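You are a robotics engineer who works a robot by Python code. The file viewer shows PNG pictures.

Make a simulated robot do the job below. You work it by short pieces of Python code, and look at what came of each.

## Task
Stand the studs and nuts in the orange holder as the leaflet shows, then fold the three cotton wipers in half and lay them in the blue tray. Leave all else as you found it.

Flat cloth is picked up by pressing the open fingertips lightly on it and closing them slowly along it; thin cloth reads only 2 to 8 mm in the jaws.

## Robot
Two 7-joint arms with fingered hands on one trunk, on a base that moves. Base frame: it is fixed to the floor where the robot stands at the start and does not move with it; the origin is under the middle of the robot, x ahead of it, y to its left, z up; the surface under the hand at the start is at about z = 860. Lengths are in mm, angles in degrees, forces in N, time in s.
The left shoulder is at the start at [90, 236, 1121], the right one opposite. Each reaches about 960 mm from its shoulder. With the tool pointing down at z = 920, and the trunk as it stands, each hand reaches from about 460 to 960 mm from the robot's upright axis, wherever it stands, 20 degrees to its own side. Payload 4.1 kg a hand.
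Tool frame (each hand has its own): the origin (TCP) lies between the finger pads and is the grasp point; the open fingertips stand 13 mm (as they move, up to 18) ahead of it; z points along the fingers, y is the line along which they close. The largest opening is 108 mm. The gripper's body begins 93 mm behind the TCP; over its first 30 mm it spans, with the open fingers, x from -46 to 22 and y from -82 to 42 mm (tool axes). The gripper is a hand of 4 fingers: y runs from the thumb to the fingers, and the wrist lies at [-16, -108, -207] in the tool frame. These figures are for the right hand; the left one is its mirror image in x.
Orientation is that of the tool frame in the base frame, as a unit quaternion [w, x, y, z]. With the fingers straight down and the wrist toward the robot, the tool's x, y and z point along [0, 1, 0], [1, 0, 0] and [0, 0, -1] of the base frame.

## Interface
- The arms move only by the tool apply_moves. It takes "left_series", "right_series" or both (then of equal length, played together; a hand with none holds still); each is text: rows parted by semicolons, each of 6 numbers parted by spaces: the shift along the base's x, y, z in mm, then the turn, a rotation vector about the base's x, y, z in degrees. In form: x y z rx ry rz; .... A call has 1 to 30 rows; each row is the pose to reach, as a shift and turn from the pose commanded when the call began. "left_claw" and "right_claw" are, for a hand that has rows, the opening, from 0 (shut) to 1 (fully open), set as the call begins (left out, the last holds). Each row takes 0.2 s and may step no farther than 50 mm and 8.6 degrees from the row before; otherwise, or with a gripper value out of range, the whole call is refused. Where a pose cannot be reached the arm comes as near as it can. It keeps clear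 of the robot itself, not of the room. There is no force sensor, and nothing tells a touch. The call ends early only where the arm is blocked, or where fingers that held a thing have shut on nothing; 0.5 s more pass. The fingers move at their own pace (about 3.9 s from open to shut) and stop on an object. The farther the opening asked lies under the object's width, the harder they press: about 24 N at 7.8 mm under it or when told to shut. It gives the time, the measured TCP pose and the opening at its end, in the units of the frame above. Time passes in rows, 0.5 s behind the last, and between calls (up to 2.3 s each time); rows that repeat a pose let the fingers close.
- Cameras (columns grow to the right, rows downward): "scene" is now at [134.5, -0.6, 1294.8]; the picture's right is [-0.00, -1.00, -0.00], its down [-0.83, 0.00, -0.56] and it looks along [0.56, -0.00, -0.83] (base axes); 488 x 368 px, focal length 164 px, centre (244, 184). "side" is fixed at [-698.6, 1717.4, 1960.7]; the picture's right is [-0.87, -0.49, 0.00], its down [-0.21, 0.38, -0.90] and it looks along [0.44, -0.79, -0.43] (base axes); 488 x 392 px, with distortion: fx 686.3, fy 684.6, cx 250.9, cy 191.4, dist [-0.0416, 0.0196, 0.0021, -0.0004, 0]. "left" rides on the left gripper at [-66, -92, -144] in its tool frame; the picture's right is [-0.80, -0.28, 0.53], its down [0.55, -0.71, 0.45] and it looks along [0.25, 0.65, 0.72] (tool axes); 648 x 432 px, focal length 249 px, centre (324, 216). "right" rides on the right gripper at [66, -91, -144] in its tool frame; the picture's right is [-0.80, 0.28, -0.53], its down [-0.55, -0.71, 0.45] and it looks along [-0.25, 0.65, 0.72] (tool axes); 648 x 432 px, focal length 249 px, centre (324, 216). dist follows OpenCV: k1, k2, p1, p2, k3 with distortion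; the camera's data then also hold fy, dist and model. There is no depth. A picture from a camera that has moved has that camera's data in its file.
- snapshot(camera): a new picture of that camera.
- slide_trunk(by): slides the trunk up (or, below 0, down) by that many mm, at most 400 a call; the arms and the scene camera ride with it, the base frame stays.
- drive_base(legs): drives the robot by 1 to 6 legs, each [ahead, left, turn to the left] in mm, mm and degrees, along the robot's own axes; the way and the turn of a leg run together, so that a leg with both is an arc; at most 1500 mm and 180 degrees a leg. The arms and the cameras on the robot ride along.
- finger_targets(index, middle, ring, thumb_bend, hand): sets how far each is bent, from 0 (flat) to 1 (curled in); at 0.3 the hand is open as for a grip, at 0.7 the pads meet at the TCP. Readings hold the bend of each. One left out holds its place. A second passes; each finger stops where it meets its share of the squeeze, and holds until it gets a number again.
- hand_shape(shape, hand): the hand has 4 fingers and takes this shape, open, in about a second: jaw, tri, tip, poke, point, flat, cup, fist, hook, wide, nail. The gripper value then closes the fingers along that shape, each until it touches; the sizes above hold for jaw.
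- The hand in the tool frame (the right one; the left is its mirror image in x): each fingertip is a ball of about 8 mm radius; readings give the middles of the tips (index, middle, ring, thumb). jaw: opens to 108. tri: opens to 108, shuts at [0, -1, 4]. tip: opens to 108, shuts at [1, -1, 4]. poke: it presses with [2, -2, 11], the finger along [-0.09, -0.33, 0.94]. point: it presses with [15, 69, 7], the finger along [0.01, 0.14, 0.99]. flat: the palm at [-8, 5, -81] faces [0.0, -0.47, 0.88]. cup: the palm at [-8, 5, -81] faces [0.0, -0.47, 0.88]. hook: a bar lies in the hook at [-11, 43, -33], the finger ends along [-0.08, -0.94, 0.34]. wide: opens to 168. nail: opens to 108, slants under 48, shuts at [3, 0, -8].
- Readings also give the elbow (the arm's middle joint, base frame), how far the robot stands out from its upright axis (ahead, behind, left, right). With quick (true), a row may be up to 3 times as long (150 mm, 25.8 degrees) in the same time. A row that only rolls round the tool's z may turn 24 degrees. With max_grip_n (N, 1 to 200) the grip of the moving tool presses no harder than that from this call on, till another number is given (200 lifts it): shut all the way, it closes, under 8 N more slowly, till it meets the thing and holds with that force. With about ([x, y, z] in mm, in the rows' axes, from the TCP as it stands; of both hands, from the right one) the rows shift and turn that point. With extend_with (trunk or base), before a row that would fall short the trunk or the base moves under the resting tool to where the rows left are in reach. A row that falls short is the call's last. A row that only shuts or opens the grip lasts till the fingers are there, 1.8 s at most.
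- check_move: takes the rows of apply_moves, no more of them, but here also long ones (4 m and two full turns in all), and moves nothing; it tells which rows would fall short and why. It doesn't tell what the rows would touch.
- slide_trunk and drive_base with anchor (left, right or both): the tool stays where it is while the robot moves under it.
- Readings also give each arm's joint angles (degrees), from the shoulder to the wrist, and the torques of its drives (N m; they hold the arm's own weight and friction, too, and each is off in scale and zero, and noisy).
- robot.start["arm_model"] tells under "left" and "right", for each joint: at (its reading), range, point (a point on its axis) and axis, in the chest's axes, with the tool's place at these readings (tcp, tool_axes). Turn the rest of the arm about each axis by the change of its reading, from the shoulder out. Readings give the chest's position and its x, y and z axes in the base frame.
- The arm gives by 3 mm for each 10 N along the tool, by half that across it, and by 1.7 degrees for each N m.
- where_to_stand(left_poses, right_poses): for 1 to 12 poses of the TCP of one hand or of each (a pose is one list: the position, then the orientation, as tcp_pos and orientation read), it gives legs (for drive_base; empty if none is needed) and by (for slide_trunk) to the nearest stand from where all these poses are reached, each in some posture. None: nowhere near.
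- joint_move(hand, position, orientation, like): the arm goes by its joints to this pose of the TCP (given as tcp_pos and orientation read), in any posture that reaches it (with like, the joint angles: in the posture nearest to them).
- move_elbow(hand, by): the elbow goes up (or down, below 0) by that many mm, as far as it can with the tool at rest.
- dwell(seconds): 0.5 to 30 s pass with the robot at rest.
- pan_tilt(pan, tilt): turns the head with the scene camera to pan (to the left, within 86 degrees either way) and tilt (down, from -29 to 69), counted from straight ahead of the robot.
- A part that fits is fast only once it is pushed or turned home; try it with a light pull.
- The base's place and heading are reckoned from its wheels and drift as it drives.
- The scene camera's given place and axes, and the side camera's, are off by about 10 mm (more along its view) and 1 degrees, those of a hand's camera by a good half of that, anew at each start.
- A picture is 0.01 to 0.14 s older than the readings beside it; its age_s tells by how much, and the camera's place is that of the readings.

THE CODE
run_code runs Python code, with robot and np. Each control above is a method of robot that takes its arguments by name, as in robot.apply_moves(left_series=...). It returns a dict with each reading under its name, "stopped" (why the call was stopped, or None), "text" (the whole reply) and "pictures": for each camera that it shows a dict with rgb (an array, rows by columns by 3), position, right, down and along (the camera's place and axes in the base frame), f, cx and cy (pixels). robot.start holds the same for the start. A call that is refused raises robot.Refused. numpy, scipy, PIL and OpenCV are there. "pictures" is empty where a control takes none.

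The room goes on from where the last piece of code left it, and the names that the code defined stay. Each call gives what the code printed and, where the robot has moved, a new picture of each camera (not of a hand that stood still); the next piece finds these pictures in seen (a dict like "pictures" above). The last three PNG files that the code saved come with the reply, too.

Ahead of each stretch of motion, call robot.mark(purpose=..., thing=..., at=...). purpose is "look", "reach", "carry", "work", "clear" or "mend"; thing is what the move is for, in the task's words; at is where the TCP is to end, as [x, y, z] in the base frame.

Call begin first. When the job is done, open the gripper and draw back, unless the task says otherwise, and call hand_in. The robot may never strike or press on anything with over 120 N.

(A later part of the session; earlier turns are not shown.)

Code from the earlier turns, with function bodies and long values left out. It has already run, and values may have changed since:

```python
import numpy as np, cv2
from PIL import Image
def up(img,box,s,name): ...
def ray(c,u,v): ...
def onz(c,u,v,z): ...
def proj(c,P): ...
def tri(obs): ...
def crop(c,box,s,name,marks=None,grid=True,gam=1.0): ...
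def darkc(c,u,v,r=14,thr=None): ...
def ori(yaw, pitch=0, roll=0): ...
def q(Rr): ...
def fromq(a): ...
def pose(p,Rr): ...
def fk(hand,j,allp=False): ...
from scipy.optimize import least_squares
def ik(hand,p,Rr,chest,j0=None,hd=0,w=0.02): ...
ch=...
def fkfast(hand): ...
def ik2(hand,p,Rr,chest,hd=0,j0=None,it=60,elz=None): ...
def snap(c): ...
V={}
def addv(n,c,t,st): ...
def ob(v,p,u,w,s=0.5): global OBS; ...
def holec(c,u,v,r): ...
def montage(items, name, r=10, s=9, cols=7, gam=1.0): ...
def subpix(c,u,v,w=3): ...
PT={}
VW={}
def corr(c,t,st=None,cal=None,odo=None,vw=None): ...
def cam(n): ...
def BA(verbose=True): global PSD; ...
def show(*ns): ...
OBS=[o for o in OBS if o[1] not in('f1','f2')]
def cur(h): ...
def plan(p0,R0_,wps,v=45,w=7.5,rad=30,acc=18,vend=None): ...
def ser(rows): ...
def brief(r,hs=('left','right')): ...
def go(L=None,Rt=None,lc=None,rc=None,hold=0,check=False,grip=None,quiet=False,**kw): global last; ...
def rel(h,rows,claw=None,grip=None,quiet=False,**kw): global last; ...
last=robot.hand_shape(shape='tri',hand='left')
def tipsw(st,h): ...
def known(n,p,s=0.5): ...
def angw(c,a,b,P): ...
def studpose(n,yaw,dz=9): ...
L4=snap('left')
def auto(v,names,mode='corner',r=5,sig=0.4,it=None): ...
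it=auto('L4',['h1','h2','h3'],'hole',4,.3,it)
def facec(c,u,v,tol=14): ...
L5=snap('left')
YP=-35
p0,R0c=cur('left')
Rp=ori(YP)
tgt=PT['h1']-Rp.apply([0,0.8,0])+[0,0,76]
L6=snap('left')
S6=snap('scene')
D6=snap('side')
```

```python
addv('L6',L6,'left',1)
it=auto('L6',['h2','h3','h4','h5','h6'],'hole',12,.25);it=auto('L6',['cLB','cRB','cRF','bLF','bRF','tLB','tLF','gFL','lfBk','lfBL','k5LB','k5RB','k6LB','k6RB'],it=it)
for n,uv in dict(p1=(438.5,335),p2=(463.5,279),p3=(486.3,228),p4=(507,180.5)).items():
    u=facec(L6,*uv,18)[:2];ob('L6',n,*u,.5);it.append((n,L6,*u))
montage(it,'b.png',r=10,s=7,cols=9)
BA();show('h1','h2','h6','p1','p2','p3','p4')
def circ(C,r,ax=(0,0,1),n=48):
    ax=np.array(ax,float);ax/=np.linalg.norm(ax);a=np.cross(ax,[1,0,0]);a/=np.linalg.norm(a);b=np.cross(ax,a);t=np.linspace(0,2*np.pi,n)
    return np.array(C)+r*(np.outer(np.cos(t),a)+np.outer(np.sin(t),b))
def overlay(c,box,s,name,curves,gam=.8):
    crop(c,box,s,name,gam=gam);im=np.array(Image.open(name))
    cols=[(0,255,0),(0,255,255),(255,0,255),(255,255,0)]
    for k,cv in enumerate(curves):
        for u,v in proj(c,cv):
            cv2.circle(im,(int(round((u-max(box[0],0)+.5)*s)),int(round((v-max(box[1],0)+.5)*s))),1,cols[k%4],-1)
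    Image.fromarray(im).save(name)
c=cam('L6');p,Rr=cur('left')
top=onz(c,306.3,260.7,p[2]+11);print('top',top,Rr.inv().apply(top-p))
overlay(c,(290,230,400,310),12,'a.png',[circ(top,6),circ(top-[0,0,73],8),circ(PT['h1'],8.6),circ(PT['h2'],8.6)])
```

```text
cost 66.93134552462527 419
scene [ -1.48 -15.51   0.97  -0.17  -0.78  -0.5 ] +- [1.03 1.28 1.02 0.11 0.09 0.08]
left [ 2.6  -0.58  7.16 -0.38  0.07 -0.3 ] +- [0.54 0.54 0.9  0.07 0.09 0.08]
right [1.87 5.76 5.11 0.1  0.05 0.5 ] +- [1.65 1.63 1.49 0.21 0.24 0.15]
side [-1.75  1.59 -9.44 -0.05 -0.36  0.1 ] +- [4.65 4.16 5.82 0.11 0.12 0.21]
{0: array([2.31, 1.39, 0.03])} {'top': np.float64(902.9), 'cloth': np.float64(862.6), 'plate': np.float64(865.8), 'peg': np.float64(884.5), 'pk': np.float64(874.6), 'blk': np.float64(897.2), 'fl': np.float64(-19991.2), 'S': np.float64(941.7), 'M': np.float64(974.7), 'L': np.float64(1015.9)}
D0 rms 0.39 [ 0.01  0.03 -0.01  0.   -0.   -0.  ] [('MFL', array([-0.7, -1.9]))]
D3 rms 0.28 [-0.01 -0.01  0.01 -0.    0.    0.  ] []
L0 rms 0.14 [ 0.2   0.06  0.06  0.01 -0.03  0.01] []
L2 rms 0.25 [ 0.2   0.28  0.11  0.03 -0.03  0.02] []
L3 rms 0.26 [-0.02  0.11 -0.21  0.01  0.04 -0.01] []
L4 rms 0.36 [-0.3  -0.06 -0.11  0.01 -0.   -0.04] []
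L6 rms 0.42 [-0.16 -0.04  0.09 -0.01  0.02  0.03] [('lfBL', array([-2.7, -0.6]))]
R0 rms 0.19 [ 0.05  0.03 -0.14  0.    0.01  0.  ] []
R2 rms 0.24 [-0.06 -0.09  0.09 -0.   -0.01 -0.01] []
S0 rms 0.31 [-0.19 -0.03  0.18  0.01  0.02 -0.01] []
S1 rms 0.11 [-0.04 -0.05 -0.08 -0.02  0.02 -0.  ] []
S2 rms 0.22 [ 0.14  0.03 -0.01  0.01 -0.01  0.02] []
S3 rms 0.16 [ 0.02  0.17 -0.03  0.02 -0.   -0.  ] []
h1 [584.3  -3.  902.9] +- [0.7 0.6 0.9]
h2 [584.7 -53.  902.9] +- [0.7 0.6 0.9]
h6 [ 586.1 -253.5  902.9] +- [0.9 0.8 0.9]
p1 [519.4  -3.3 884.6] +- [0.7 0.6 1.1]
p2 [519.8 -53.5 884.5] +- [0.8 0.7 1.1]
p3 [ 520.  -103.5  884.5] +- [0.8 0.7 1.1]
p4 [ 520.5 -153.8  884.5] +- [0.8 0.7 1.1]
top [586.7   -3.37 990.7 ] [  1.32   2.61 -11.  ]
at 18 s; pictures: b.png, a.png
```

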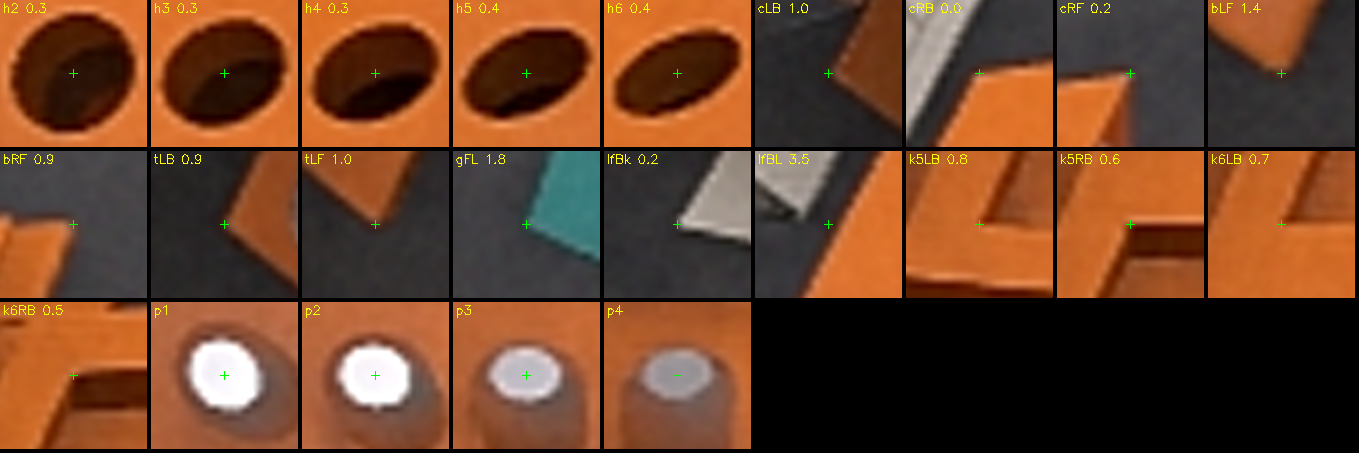

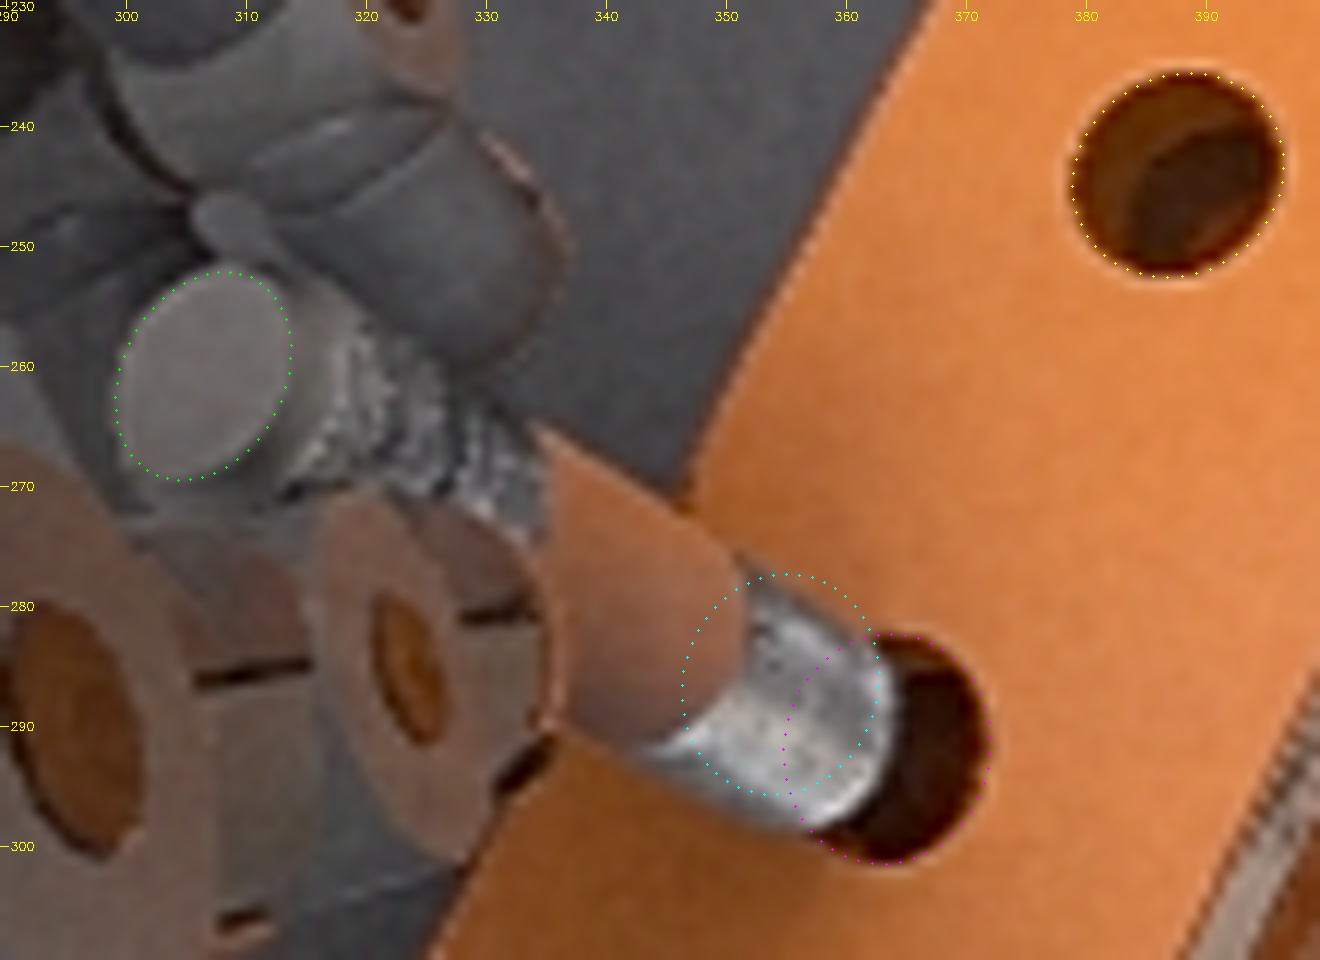

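```python
for n in ['lfBL']: OBS=[o for o in OBS if not(o[0]=='L6' and o[1]==n)]
print([onz(c,355.7,289.2,top[2]-l) for l in (71,73,75,77)])
dx,dy=-0.5,-1.3
rows=[[dx,dy,-4],[dx,dy,-9],[dx,dy,-12],[dx,dy,-15],[dx,dy,-19],[dx-.3,dy+.2,-26],[dx-.6,dy+.5,-34],[dx-.9,dy+.7,-41],[dx-1,dy+.8,-46],[dx-1,dy+.8,-48]]
rel('left',rows)
print(last['left_joint torques'])
L7=snap('left');c=corr(L7,'left',vw=VW['L6'])
overlay(c,(280,230,400,310),11,'a.png',[circ(PT['h1'],8.7),circ(PT['h2'],8.7)])
```

```text
[array([583.18,  -1.92, 919.7 ]), array([584.27,  -1.86, 917.7 ]), array([585.35,  -1.79, 915.7 ]), array([586.44,  -1.73, 913.7 ])]
t 20.3 stopped None
left [582.2, -3.2, 930.9] rot [  0.2   0.1 -35.1] w 8.8 tips [[-10.3, 9.9, 4.8], [9.4, 9.8, 2.8], [27.6, -4.0, -71.1], [0.8, -12.0, 3.0]] elbow [255.0, 270.0, 1002.0] j [53.7, 48.8, -34.6, 106.5, 62.6, -79.1, 19.9]
[33.44, 8.22, 5.83, 3.9, -1.39, 0.84, -0.09]
at 20 s; pictures: scene, left, side, a.png
```

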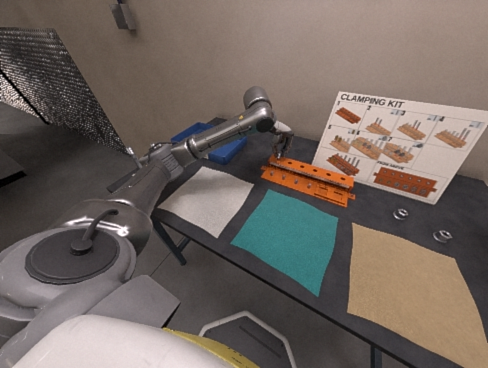

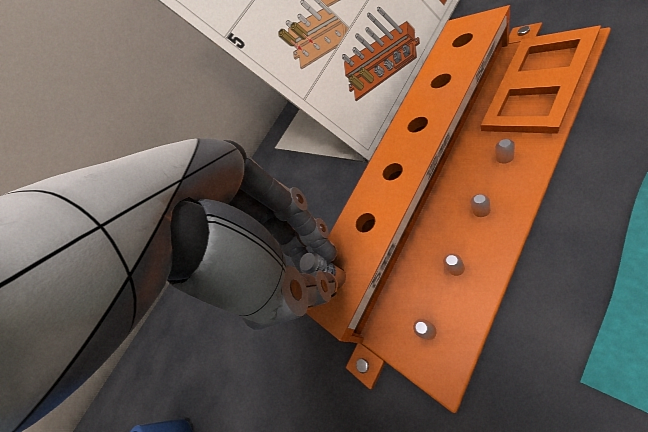

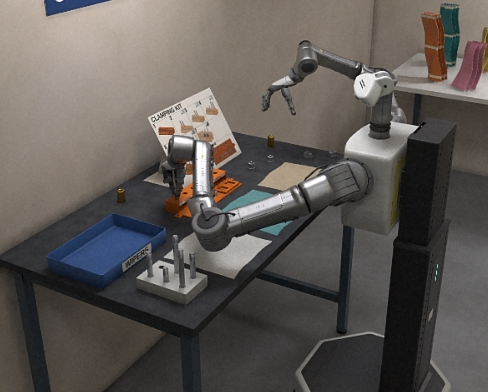

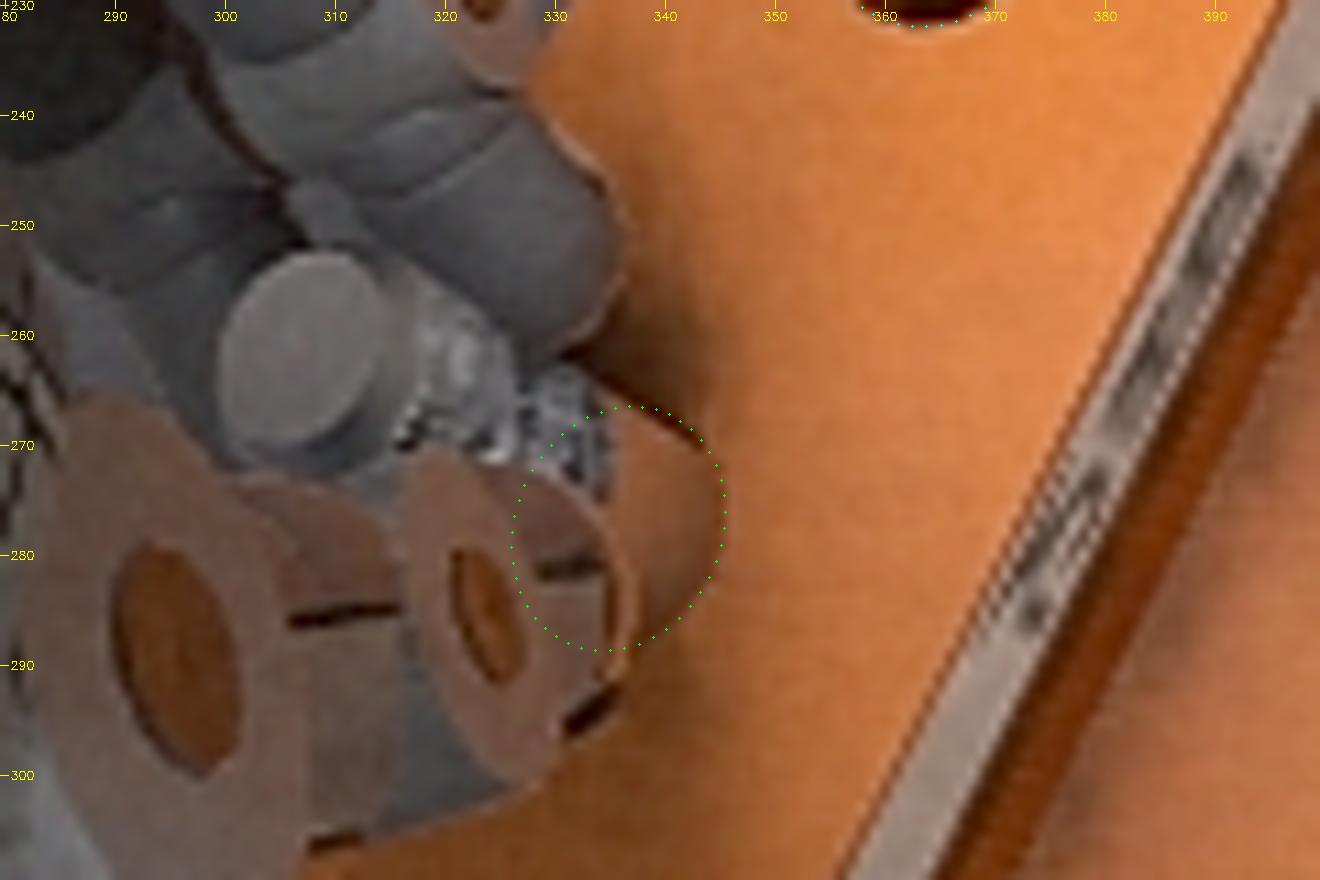

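```python
robot.mark(purpose='clear',thing='short stud',at=[582,-3,990])
rel('left',[[0,0,0]],claw=0.3)
p,Rr=studpose('SML',43,10.5);p0,R0c=cur('left')
wp=[(p0+[0,0,70],R0c),(p+[50,-60,150],ori(33)),(p+[0,0,120],Rr),(p+[0,0,100],Rr)]
go(L=wp+[(p,Rr)],check=True)
robot.mark(purpose='reach',thing='short stud',at=p.round(0).tolist())
go(L=wp)
L8=snap('left');addv('L8',L8,'left',1);c=cam('L8')
overlay(c,(240,180,560,432),4,'a.png',[circ(PT[n],6) for n in ['SML','MFL','LMR','LNL','MNR']])
```

```text
t 21.8 stopped None
left [582.2, -3.3, 931.5] rot [  0.4   0.1 -35.1] w 33.6 tips [[-9.7, 23.6, 4.3], [10.4, 24.8, 4.5], [27.6, -8.2, -60.2], [1.1, -23.7, 3.1]] elbow [256.0, 270.0, 1002.0] j [53.7, 48.8, -34.6, 106.4, 62.7, -79.1, 19.9]
18 every row is in reach
left fingertips at the last pose, as now bent (base frame): [[339.0, 439.0, 927.0], [325.0, 454.0, 927.0], [290.0, 445.0, 991.0], [295.0, 415.0, 928.0]]
t 26.1 stopped None
left [314.2, 429.9, 1031.3] rot [-0.2  0.2 42.8] w 33.7 tips [[-9.7, 23.6, 4.3], [10.4, 24.8, 4.5], [27.6, -8.2, -60.2], [1.9, -24.3, 2.9]] elbow [-68.0, 424.0, 1063.0] j [-14.3, 80.2, 38.2, 124.7, 61.6, -99.0, 59.9]
at 26 s; pictures: scene, left, side, a.png
```

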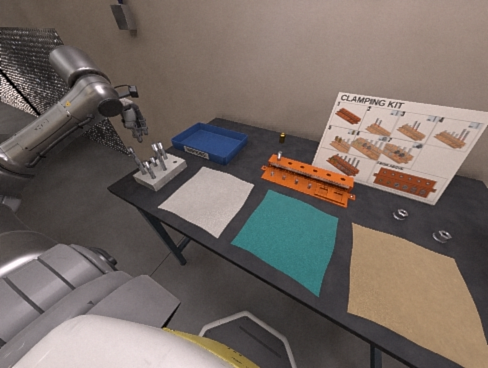

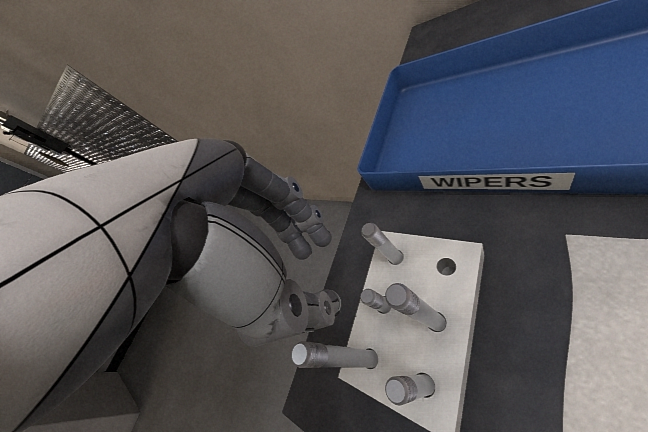

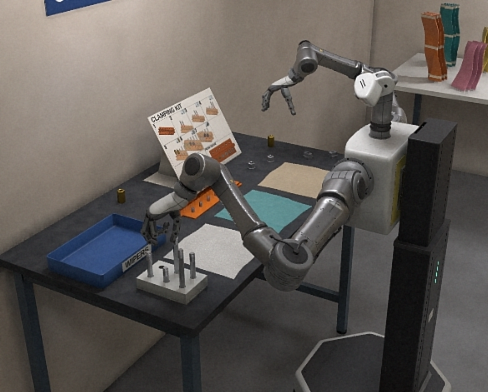

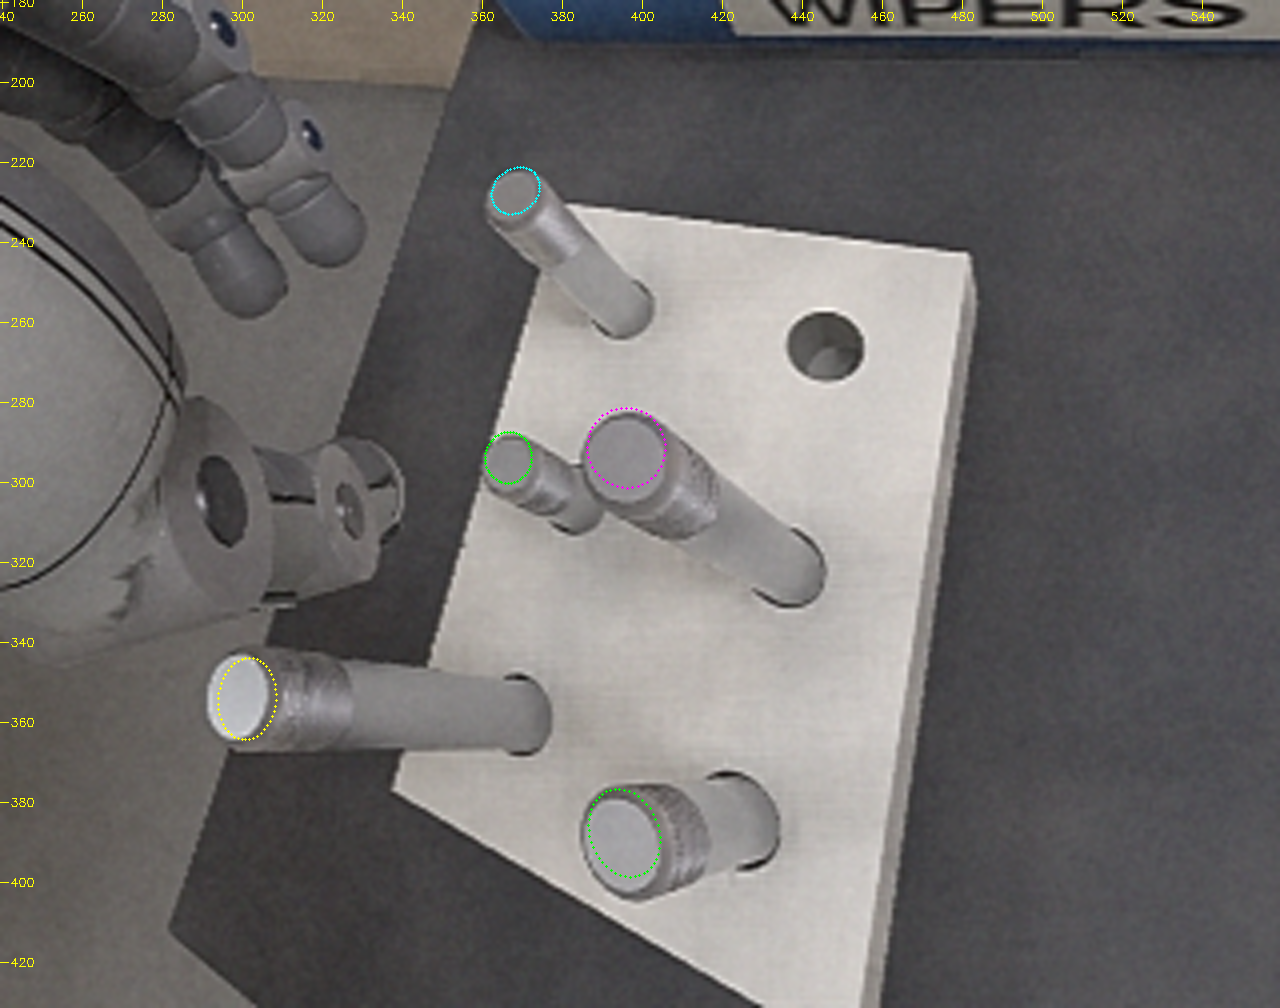

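```python
for p_,uv in dict(SML=(366.5,294.3),LMR=(395.7,292.2),MNR=(395,388.3),MFL=(368,227.7),LNL=(299,353.7)).items(): ob('L8',p_,*uv,0.4)
auto('L8',['BFR','BNL','wFL']);BA(False);show('SML','MFL','MNR','LMR','LNL')
p,Rr=studpose('SML',43,10.5)
go(L=[(p,Rr)],v=30,vend=5)
L9=snap('left');crop(L9,(200,150,440,400),4,'a.png',gam=.7)
if not last['stopped'] and np.linalg.norm(cur('left')[0]-p)<1.5:
    rel('left',[[0,0,0]],claw=0,grip=15)
    L10=snap('left');crop(L10,(200,150,440,400),4,'b.png',gam=.7)
```

```text
SML [314.6 431.3 942. ] +- [0.5 0.4 1. ]
MFL [370.1 432.5 975.3] +- [0.6 0.5 0.9]
MNR [259.9 377.3 975.3] +- [0.5 0.4 0.9]
LMR [ 315.3  377.9 1016.2] +- [0.4 0.4 0.8]
LNL [ 258.2  430.7 1016.2] +- [0.5 0.6 0.8]
t 27.7 stopped None
left [314.3, 429.9, 930.7] rot [-0.1 -0.2 42.9] w 33.7 tips [[-9.7, 23.6, 4.3], [10.4, 24.8, 4.5], [27.6, -8.2, -60.2], [1.9, -24.3, 2.9]] elbow [-94.0, 412.0, 1011.0] j [-18.7, 72.5, 28.4, 127.0, 49.2, -90.0, 61.4]
t 29.8 stopped None
left [314.3, 429.8, 930.9] rot [-0.1 -0.2 42.8] w 7.1 tips [[-8.8, 5.9, 4.8], [10.2, 11.0, 3.6], [26.9, -7.3, -66.2], [0.6, -12.0, 2.5]] elbow [-95.0, 412.0, 1011.0] j [-18.8, 72.4, 28.4, 127.0, 49.2, -90.0, 61.3]
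at 30 s; pictures: scene, left, side, a.png, b.png
```

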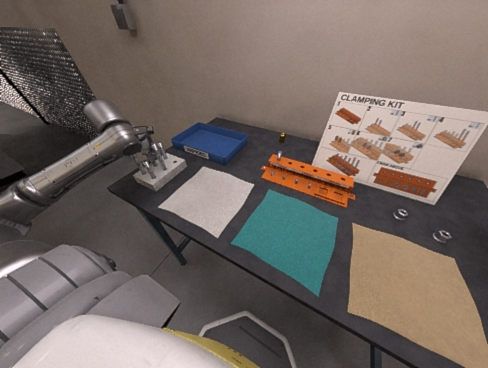

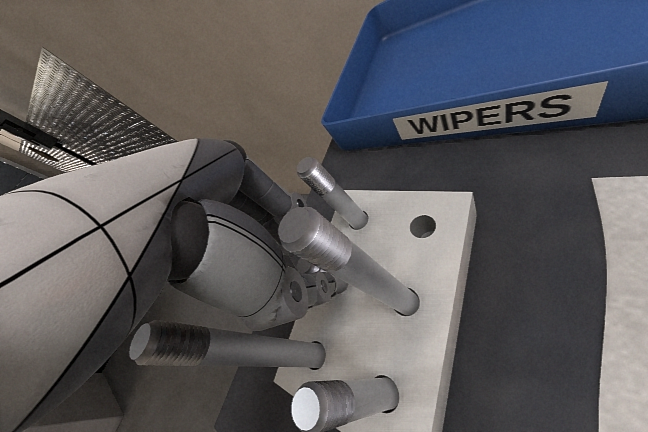

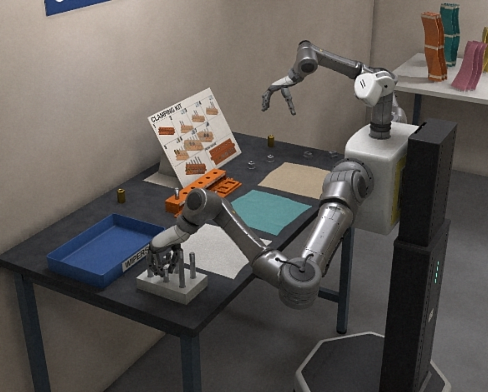

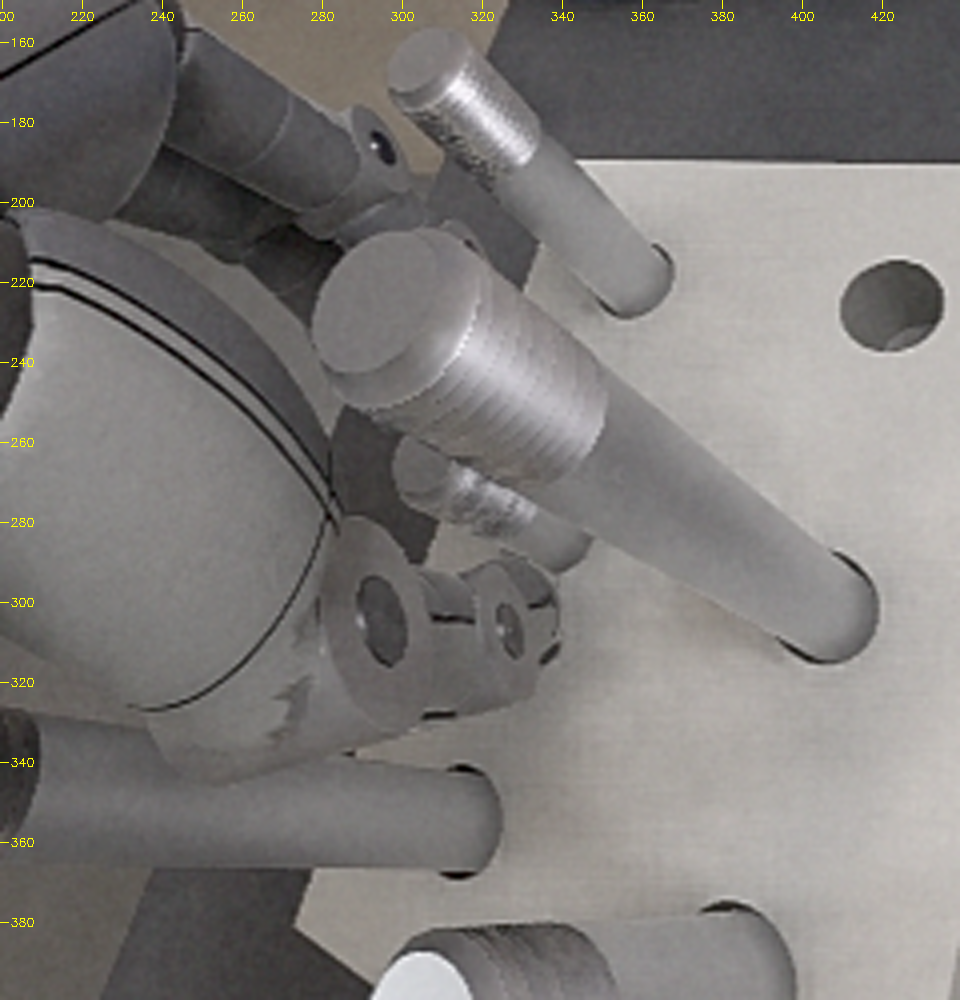

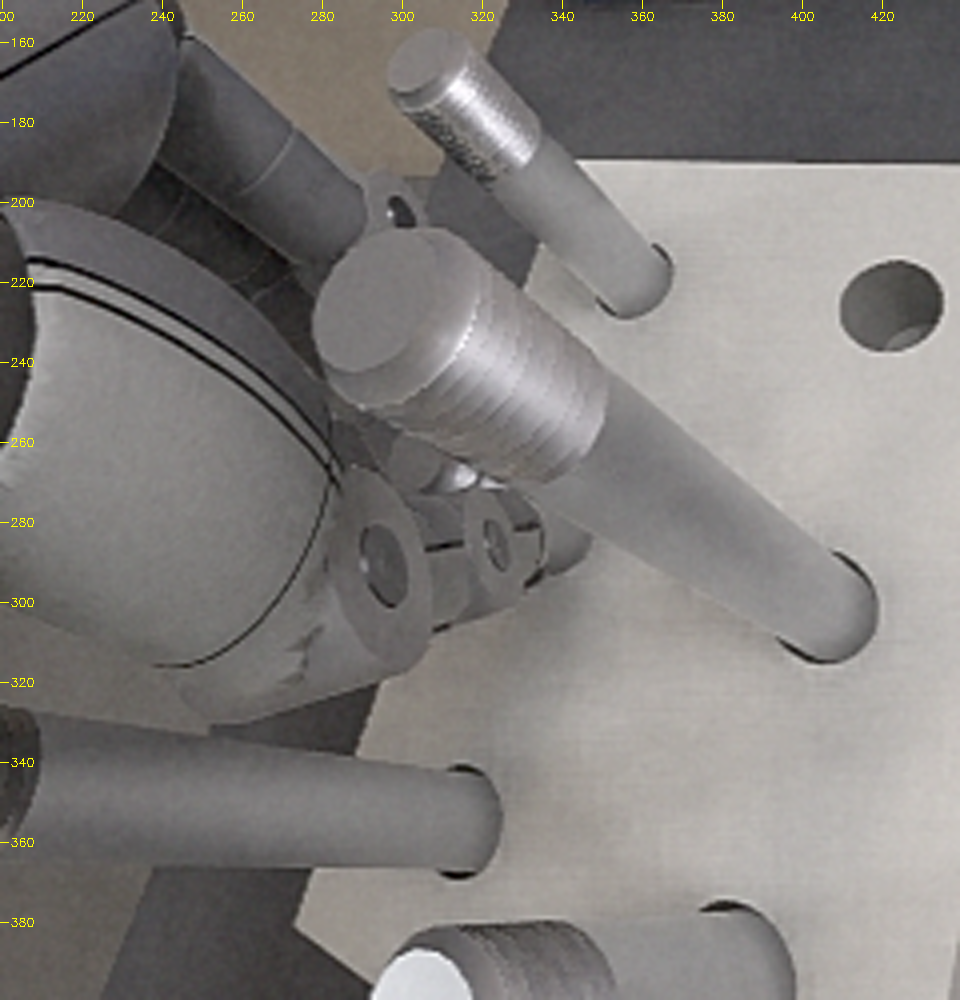

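```python
robot.mark(purpose='carry',thing='short stud',at=[583,-53,931])
p0,R0c=cur('left');Rp=ori(YP)
tgt=PT['h2']-Rp.apply([1,1.5,0])+[0,0,76]
go(L=[(p0+[0,0,150],R0c),(p0+[90,-90,150],ori(25)),(tgt+[-25,25,55],Rp),(tgt,Rp)],rad=30,acc=14)
def hover(hole,ln,name):
    global Lh,ch
    Lh=snap('left');addv(name,Lh,'left',1);i=int(hole[1])
    auto(name,[f'h{k}' for k in range(i+1,7)],'hole',13,.25);auto(name,['cRB','cRF','bLF','k5RB','k6RB','tLF'])
    # refine only this view's small pose error
    o=[a for a in OBS if a[0]==name]
    def f(x): 
        cc=corr(Lh,'left',vw=x);e=(proj(cc,[PT[a[1]] for a in o])-[a[2:4] for a in o])/np.array([[a[4]] for a in o])
        return np.r_[e.ravel(),x/([.5]*3+[.07]*3)]
    s=least_squares(f,np.zeros(6),loss='soft_l1');VW[name]=s.x;ch=cam(name);print('view',s.x,s.cost)
    p,Rr=cur('left');top=p+Rr.apply([1,2,-11]);bot=top-[0,0,ln-2]
    u,v=proj(ch,bot)[0]
    overlay(ch,(290,235,int(u)+35,int(v)+30),11,'a.png',[circ(top,6),circ(bot,8),circ(PT[hole],8.7)])
    print('model top',top,proj(ch,top),'bot',bot,u,v,'hole',PT[hole])
    Dh=snap('side');u,v=proj(cam('D3'),PT[hole])[0];overlay(corr(Dh,'side'),(int(u)-25,int(v)-45,int(u)+25,int(v)+15),14,'b.png',[circ(bot,8,n=12),circ(PT[hole],8.7,n=12)])
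hover('h2',75,'Lh2')
```

```text
t 35.3 stopped None
left [583.3, -52.6, 979.3] rot [  0.1  -0.1 -34.8] w 5.5 tips [[-8.2, 4.8, 4.5], [10.2, 11.0, 3.6], [28.6, -4.2, -70.9], [1.0, -13.3, 2.5]] elbow [284.0, 251.0, 1048.0] j [63.1, 48.4, -40.7, 106.4, 65.3, -79.6, 27.3]
view [ 0.02 -0.09 -0.11  0.01 -0.01 -0.01] 1.4410244729891675
model top [585.49 -52.93 990.3 ] [[306.98 261.68]] bot [585.49 -52.93 917.3 ] 355.0032623032754 287.6311155712526 hole [584.65 -53.17 903.24]
at 35 s; pictures: scene, left, side, a.png, b.png
```

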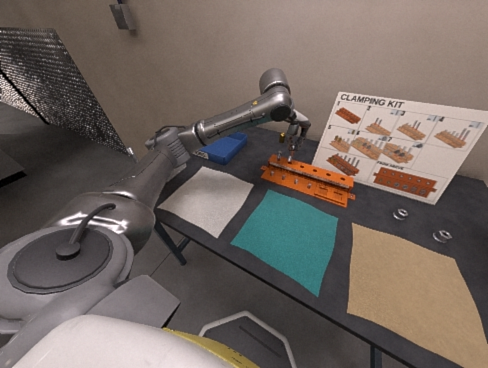

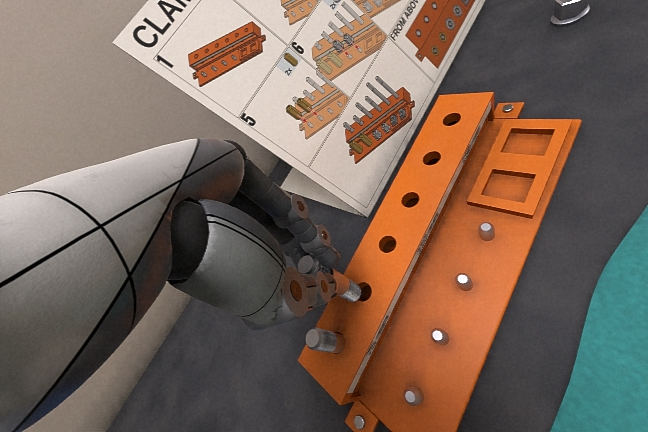

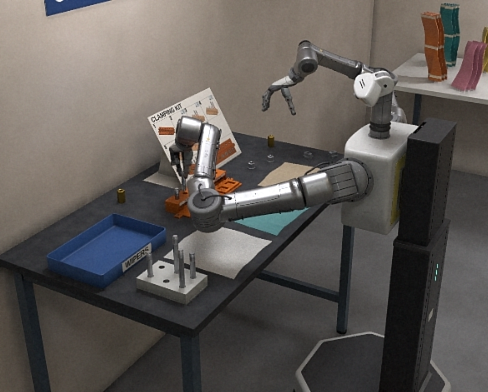

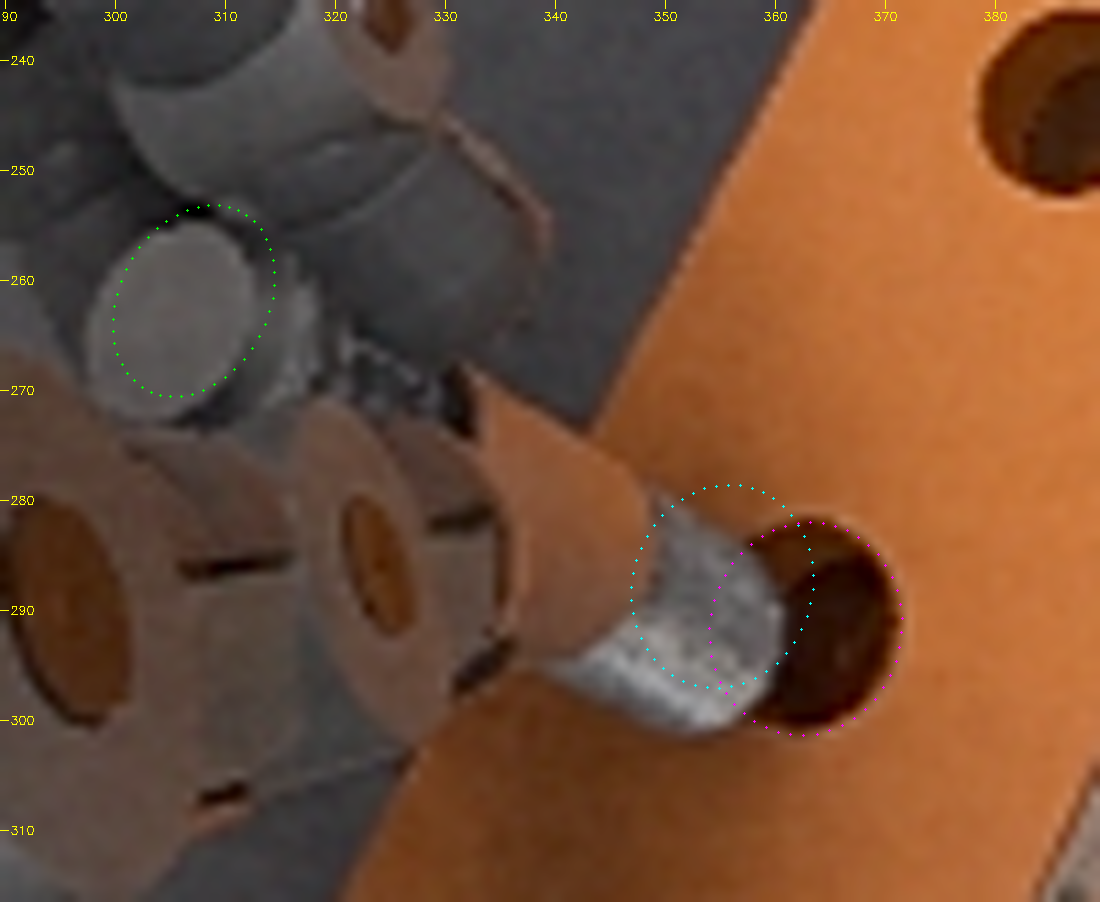

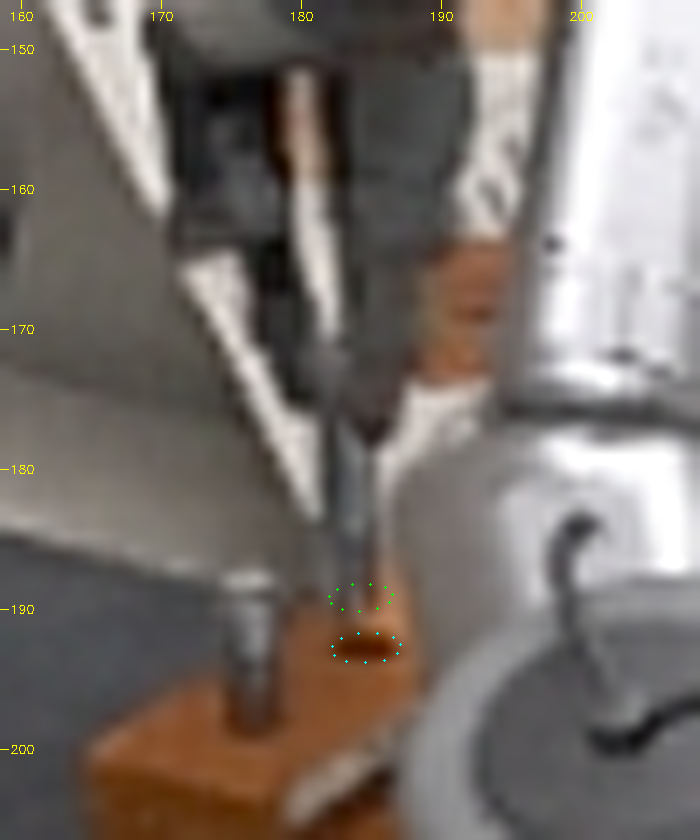

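```python
def insert(hole,uvt,uvb,ln,ztop=11,do=True,extra=(0,0)):
    p,Rr=cur('left');top=onz(ch,*uvt,p[2]+ztop);bot=onz(ch,*uvb,p[2]+ztop-ln+2)
    d=(PT[hole]-bot)[:2]+extra;ax=(top-bot)/np.linalg.norm(top-bot);gap=bot[2]-2-PT[hole][2]
    print('top',top,'bot',bot,'shift',d,'tilt deg',np.degrees(ax[:2]),'gap',gap)
    if not do: return
    depth=36.0;rows=[]
    zs=[gap*.35,gap*.72,gap-.5,gap+2.5,gap+6.5,gap+13,gap+21,gap+28,gap+33,gap+depth]
    for k,z in enumerate(zs):
        f=.7 if k==0 else 1;s=-ax[:2]*max(z-gap,0)*.8
        rows.append([d[0]*f+s[0],d[1]*f+s[1],-z])
    rel('left',rows);print(last['left_joint torques'])
    Lx=snap('left');overlay(corr(Lx,'left'),(280,230,420,330),9,'a.png',[circ(PT[hole],8.7)])
insert('h2',(305.0,263.2),(352.3,291.7),75)
```

```text
top [586.35 -51.4  990.3 ] bot [585.96 -48.72 917.3 ] shift [-1.31 -4.45] tilt deg [ 0.3 -2.1] gap 12.055965883866747
t 37.8 stopped None
left [581.3, -56.0, 931.6] rot [  0.1  -0.1 -34.8] w 6.3 tips [[-9.8, 5.5, 3.3], [10.8, 10.9, 4.3], [28.6, -4.2, -70.9], [-0.4, -12.7, 2.5]] elbow [275.0, 252.0, 1019.0] j [58.7, 47.3, -42.6, 107.1, 60.8, -76.3, 27.5]
[33.83, 7.74, 7.41, 2.98, -1.6, 0.8, -0.06]
at 38 s; pictures: scene, left, side, a.png
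```

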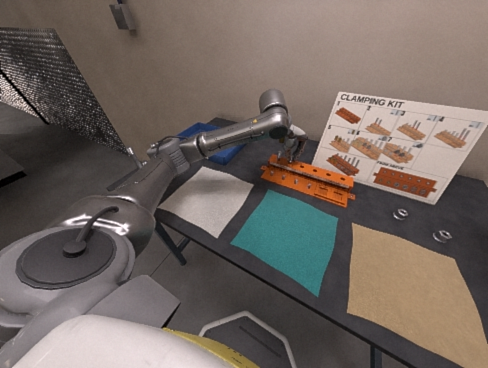

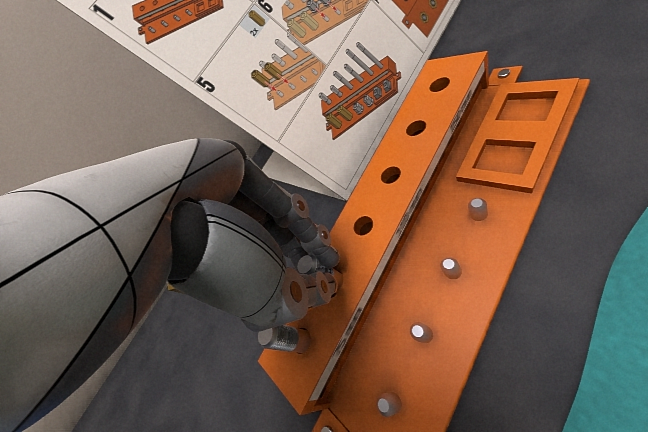

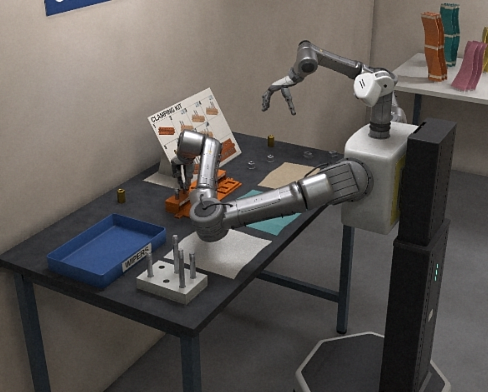

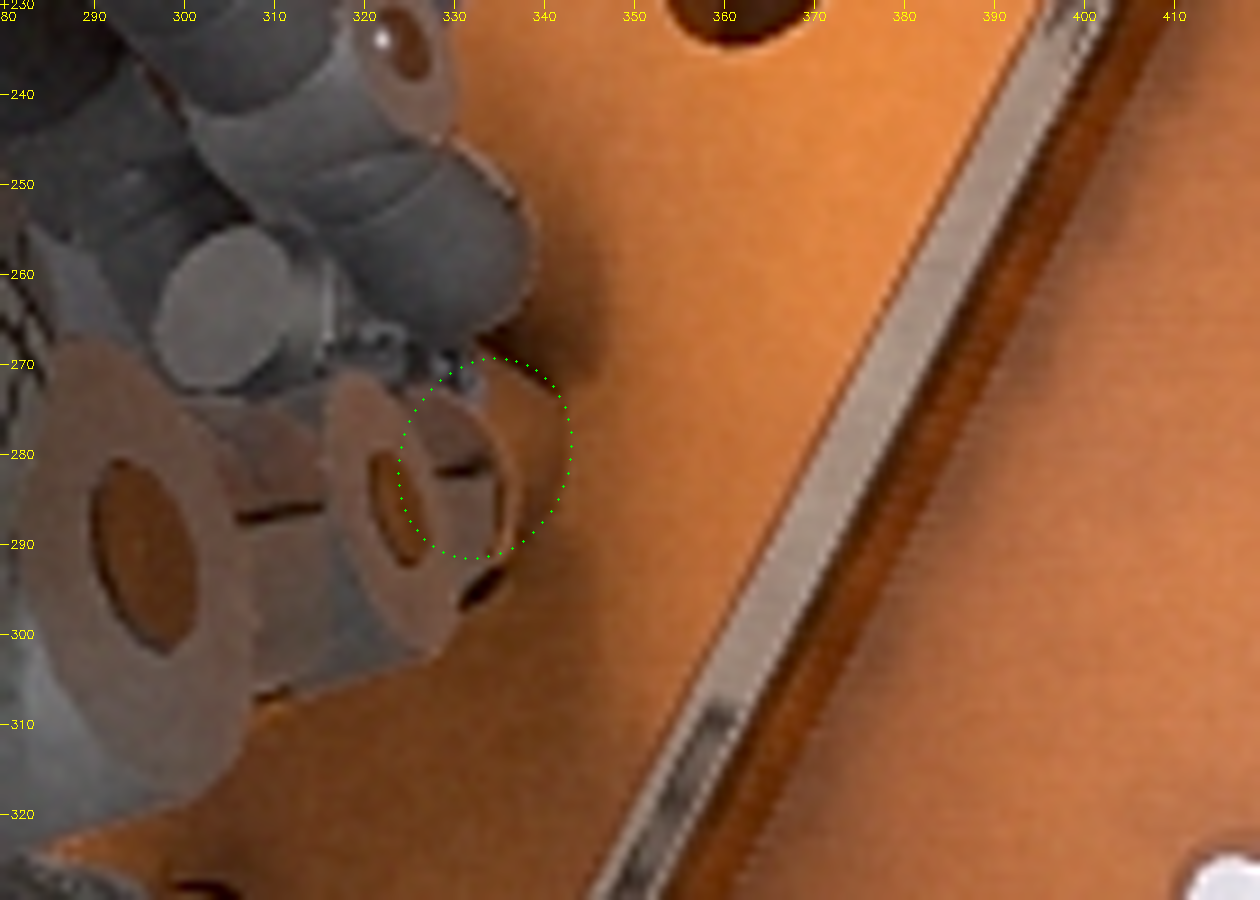

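```python
def vertz(c,uv,xy):
    d=ray(c,*uv);p=c['position'];t=((np.array(xy[:2])-p[:2])@d[:2])/(d[:2]@d[:2]);return p+t*d
print('stud1 top',vertz(ch,facec(Lh,313,337,10)[:2],PT['h1']))
OFF=np.array([0.0,1.5,0])
def release_and_reach(n,yaw,thing,prev,zc=1060):
    p0,R0c=cur('left')
    robot.mark(purpose='clear',thing=prev,at=(p0+[0,0,60]).round(0).tolist())
    rel('left',[[0,0,0]],claw=0.3,quiet=True)
    p,Rr=studpose(n,yaw,11);p0,R0c=cur('left')
    a=p.copy();a[2]=zc
    robot.mark(purpose='reach',thing=thing,at=p.round(0).tolist())
    go(L=[(p0+[0,0,60],R0c),(a,Rr),(p,Rr)],vend=5,rad=35)
    Lx=snap('left');c=corr(Lx,'left');pc,Rc=cur('left')
    overlay(c,(270,220,380,320),10,'a.png',[circ(PT[n],6),circ(pc+Rc.apply([0.3,1.5,-(PT[n][2]-pc[2])]),6)])
    print('stud in tool',Rc.inv().apply(PT[n]-pc))
release_and_reach('MFL',YP,'medium stud','short stud')
```

```text
stud1 top [584.65  -3.88 941.45]
t 44.2 stopped None
left [369.7, 433.3, 964.5] rot [  0.1  -0.1 -34.8] w 33.2 tips [[-9.4, 24.7, 4.3], [9.0, 23.7, 4.3], [26.6, -7.4, -60.6], [1.6, -24.0, 3.6]] elbow [-38.0, 427.0, 1093.0] j [-7.2, 86.0, 24.7, 95.8, 107.1, -76.2, -31.9]
stud in tool [ -0.42   0.8  -10.8 ]
at 44 s; pictures: scene, left, side, a.png
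```

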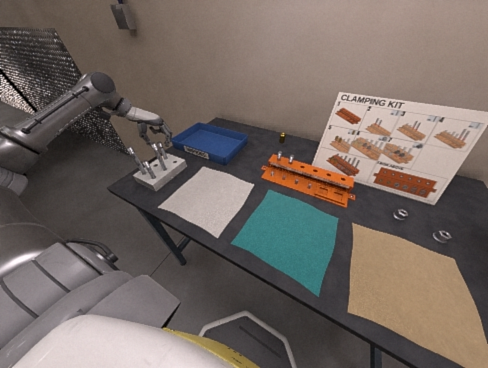

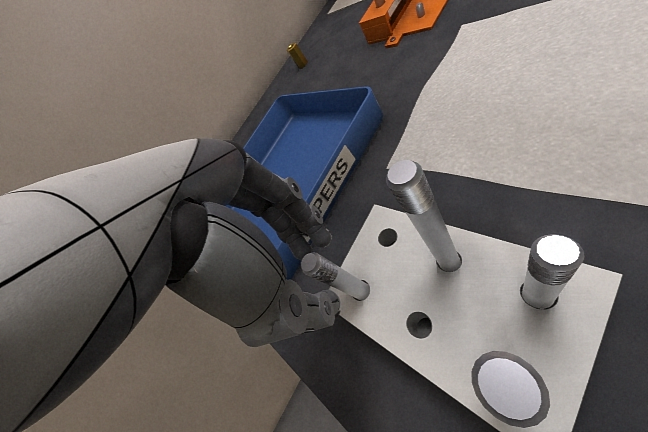

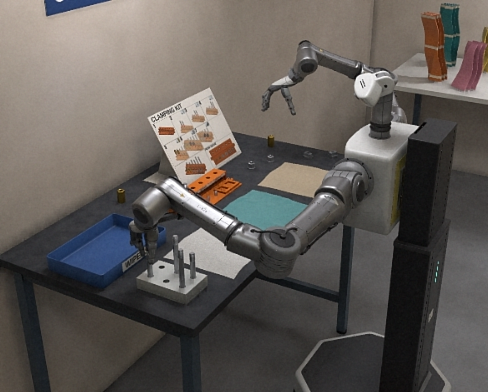

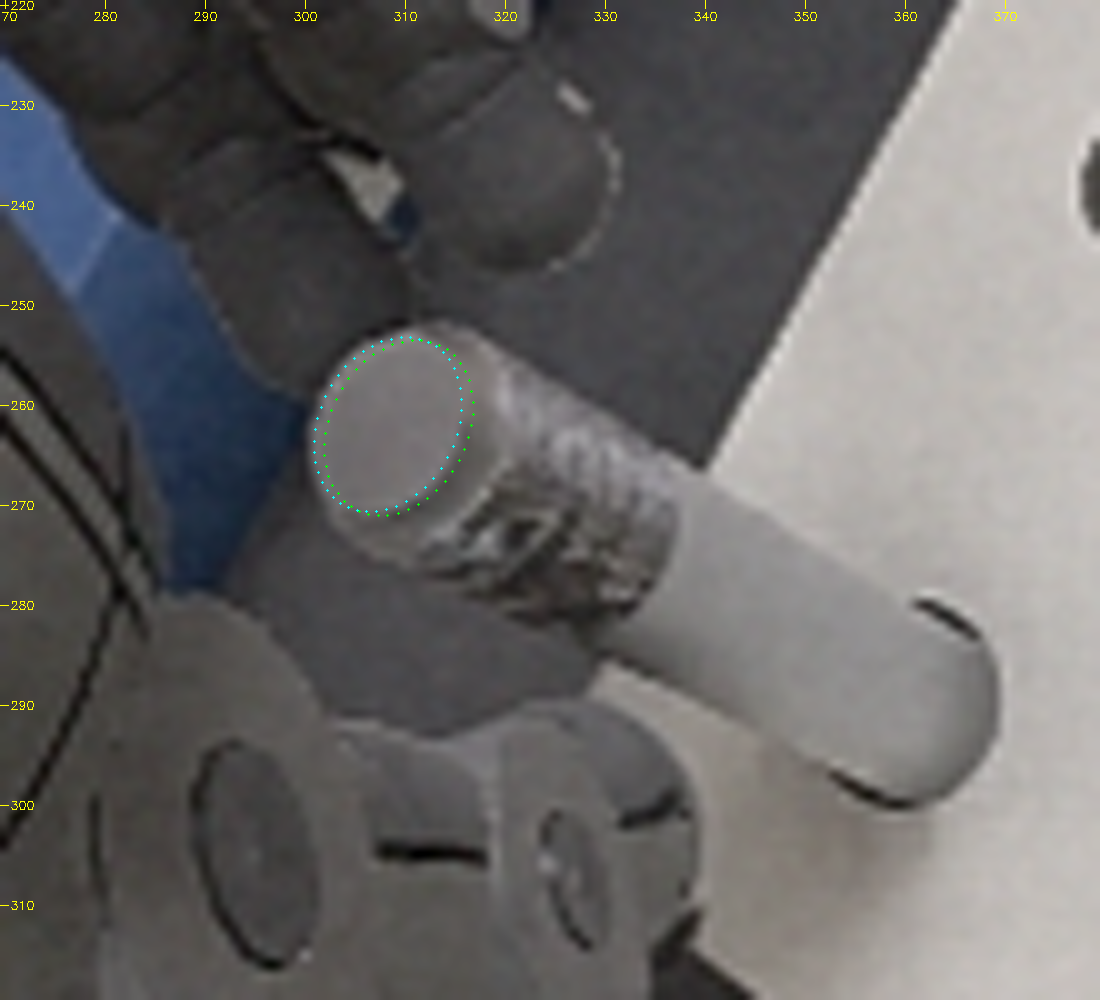

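```python
def grab_carry(hole,ln,thing,name,lift=80,via=None,grip=15):
    rel('left',[[0,0,0]],claw=0,grip=grip)
    if not 4<last['left_grip_width']<14: print('odd grip');return
    p0,R0c=cur('left');Rp=ori(YP)
    tgt=PT[hole]-Rp.apply([0.5,2,0])+[0,0,ln-11+12]
    robot.mark(purpose='carry',thing=thing,at=(tgt-[0,0,48]).round(0).tolist())
    go(L=[(p0+[0,0,lift],R0c)]+(via or [])+[(tgt+[-35,0,45],Rp),(tgt,Rp)],rad=30,acc=14)
    hover(hole,ln,name)
grab_carry('h3',108.5,'medium stud','Lh3',lift=85)
```

```text
t 46.1 stopped None
left [369.8, 433.2, 964.6] rot [  0.1  -0.1 -34.8] w 5.6 tips [[-9.7, 11.6, 4.8], [10.0, 6.4, 3.0], [25.5, -6.8, -65.2], [0.2, -13.3, 3.3]] elbow [-38.0, 427.0, 1093.0] j [-7.2, 85.9, 24.7, 95.8, 107.2, -76.2, -31.9]
t 51.0 stopped None
left [582.3, -102.1, 1012.3] rot [ -0.1   0.1 -35.3] w 2.5 tips [[-12.6, 10.4, 5.2], [10.1, 5.8, 4.4], [27.1, -4.4, -70.6], [-0.4, -12.0, 3.3]] elbow [308.0, 222.0, 1079.0] j [70.3, 45.5, -44.6, 104.8, 66.7, -80.6, 32.0]
view [ 0.    0.06  0.14 -0.01 -0.    0.01] 0.9112072698981779
model top [ 584.53 -102.43 1023.3 ] [[307.19 261.59]] bot [ 584.53 -102.43  916.8 ] 369.7348521315805 295.82316390591245 hole [ 585.04 -103.27  903.24]
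at 51 s; pictures: scene, left, side, a.png, b.png
```

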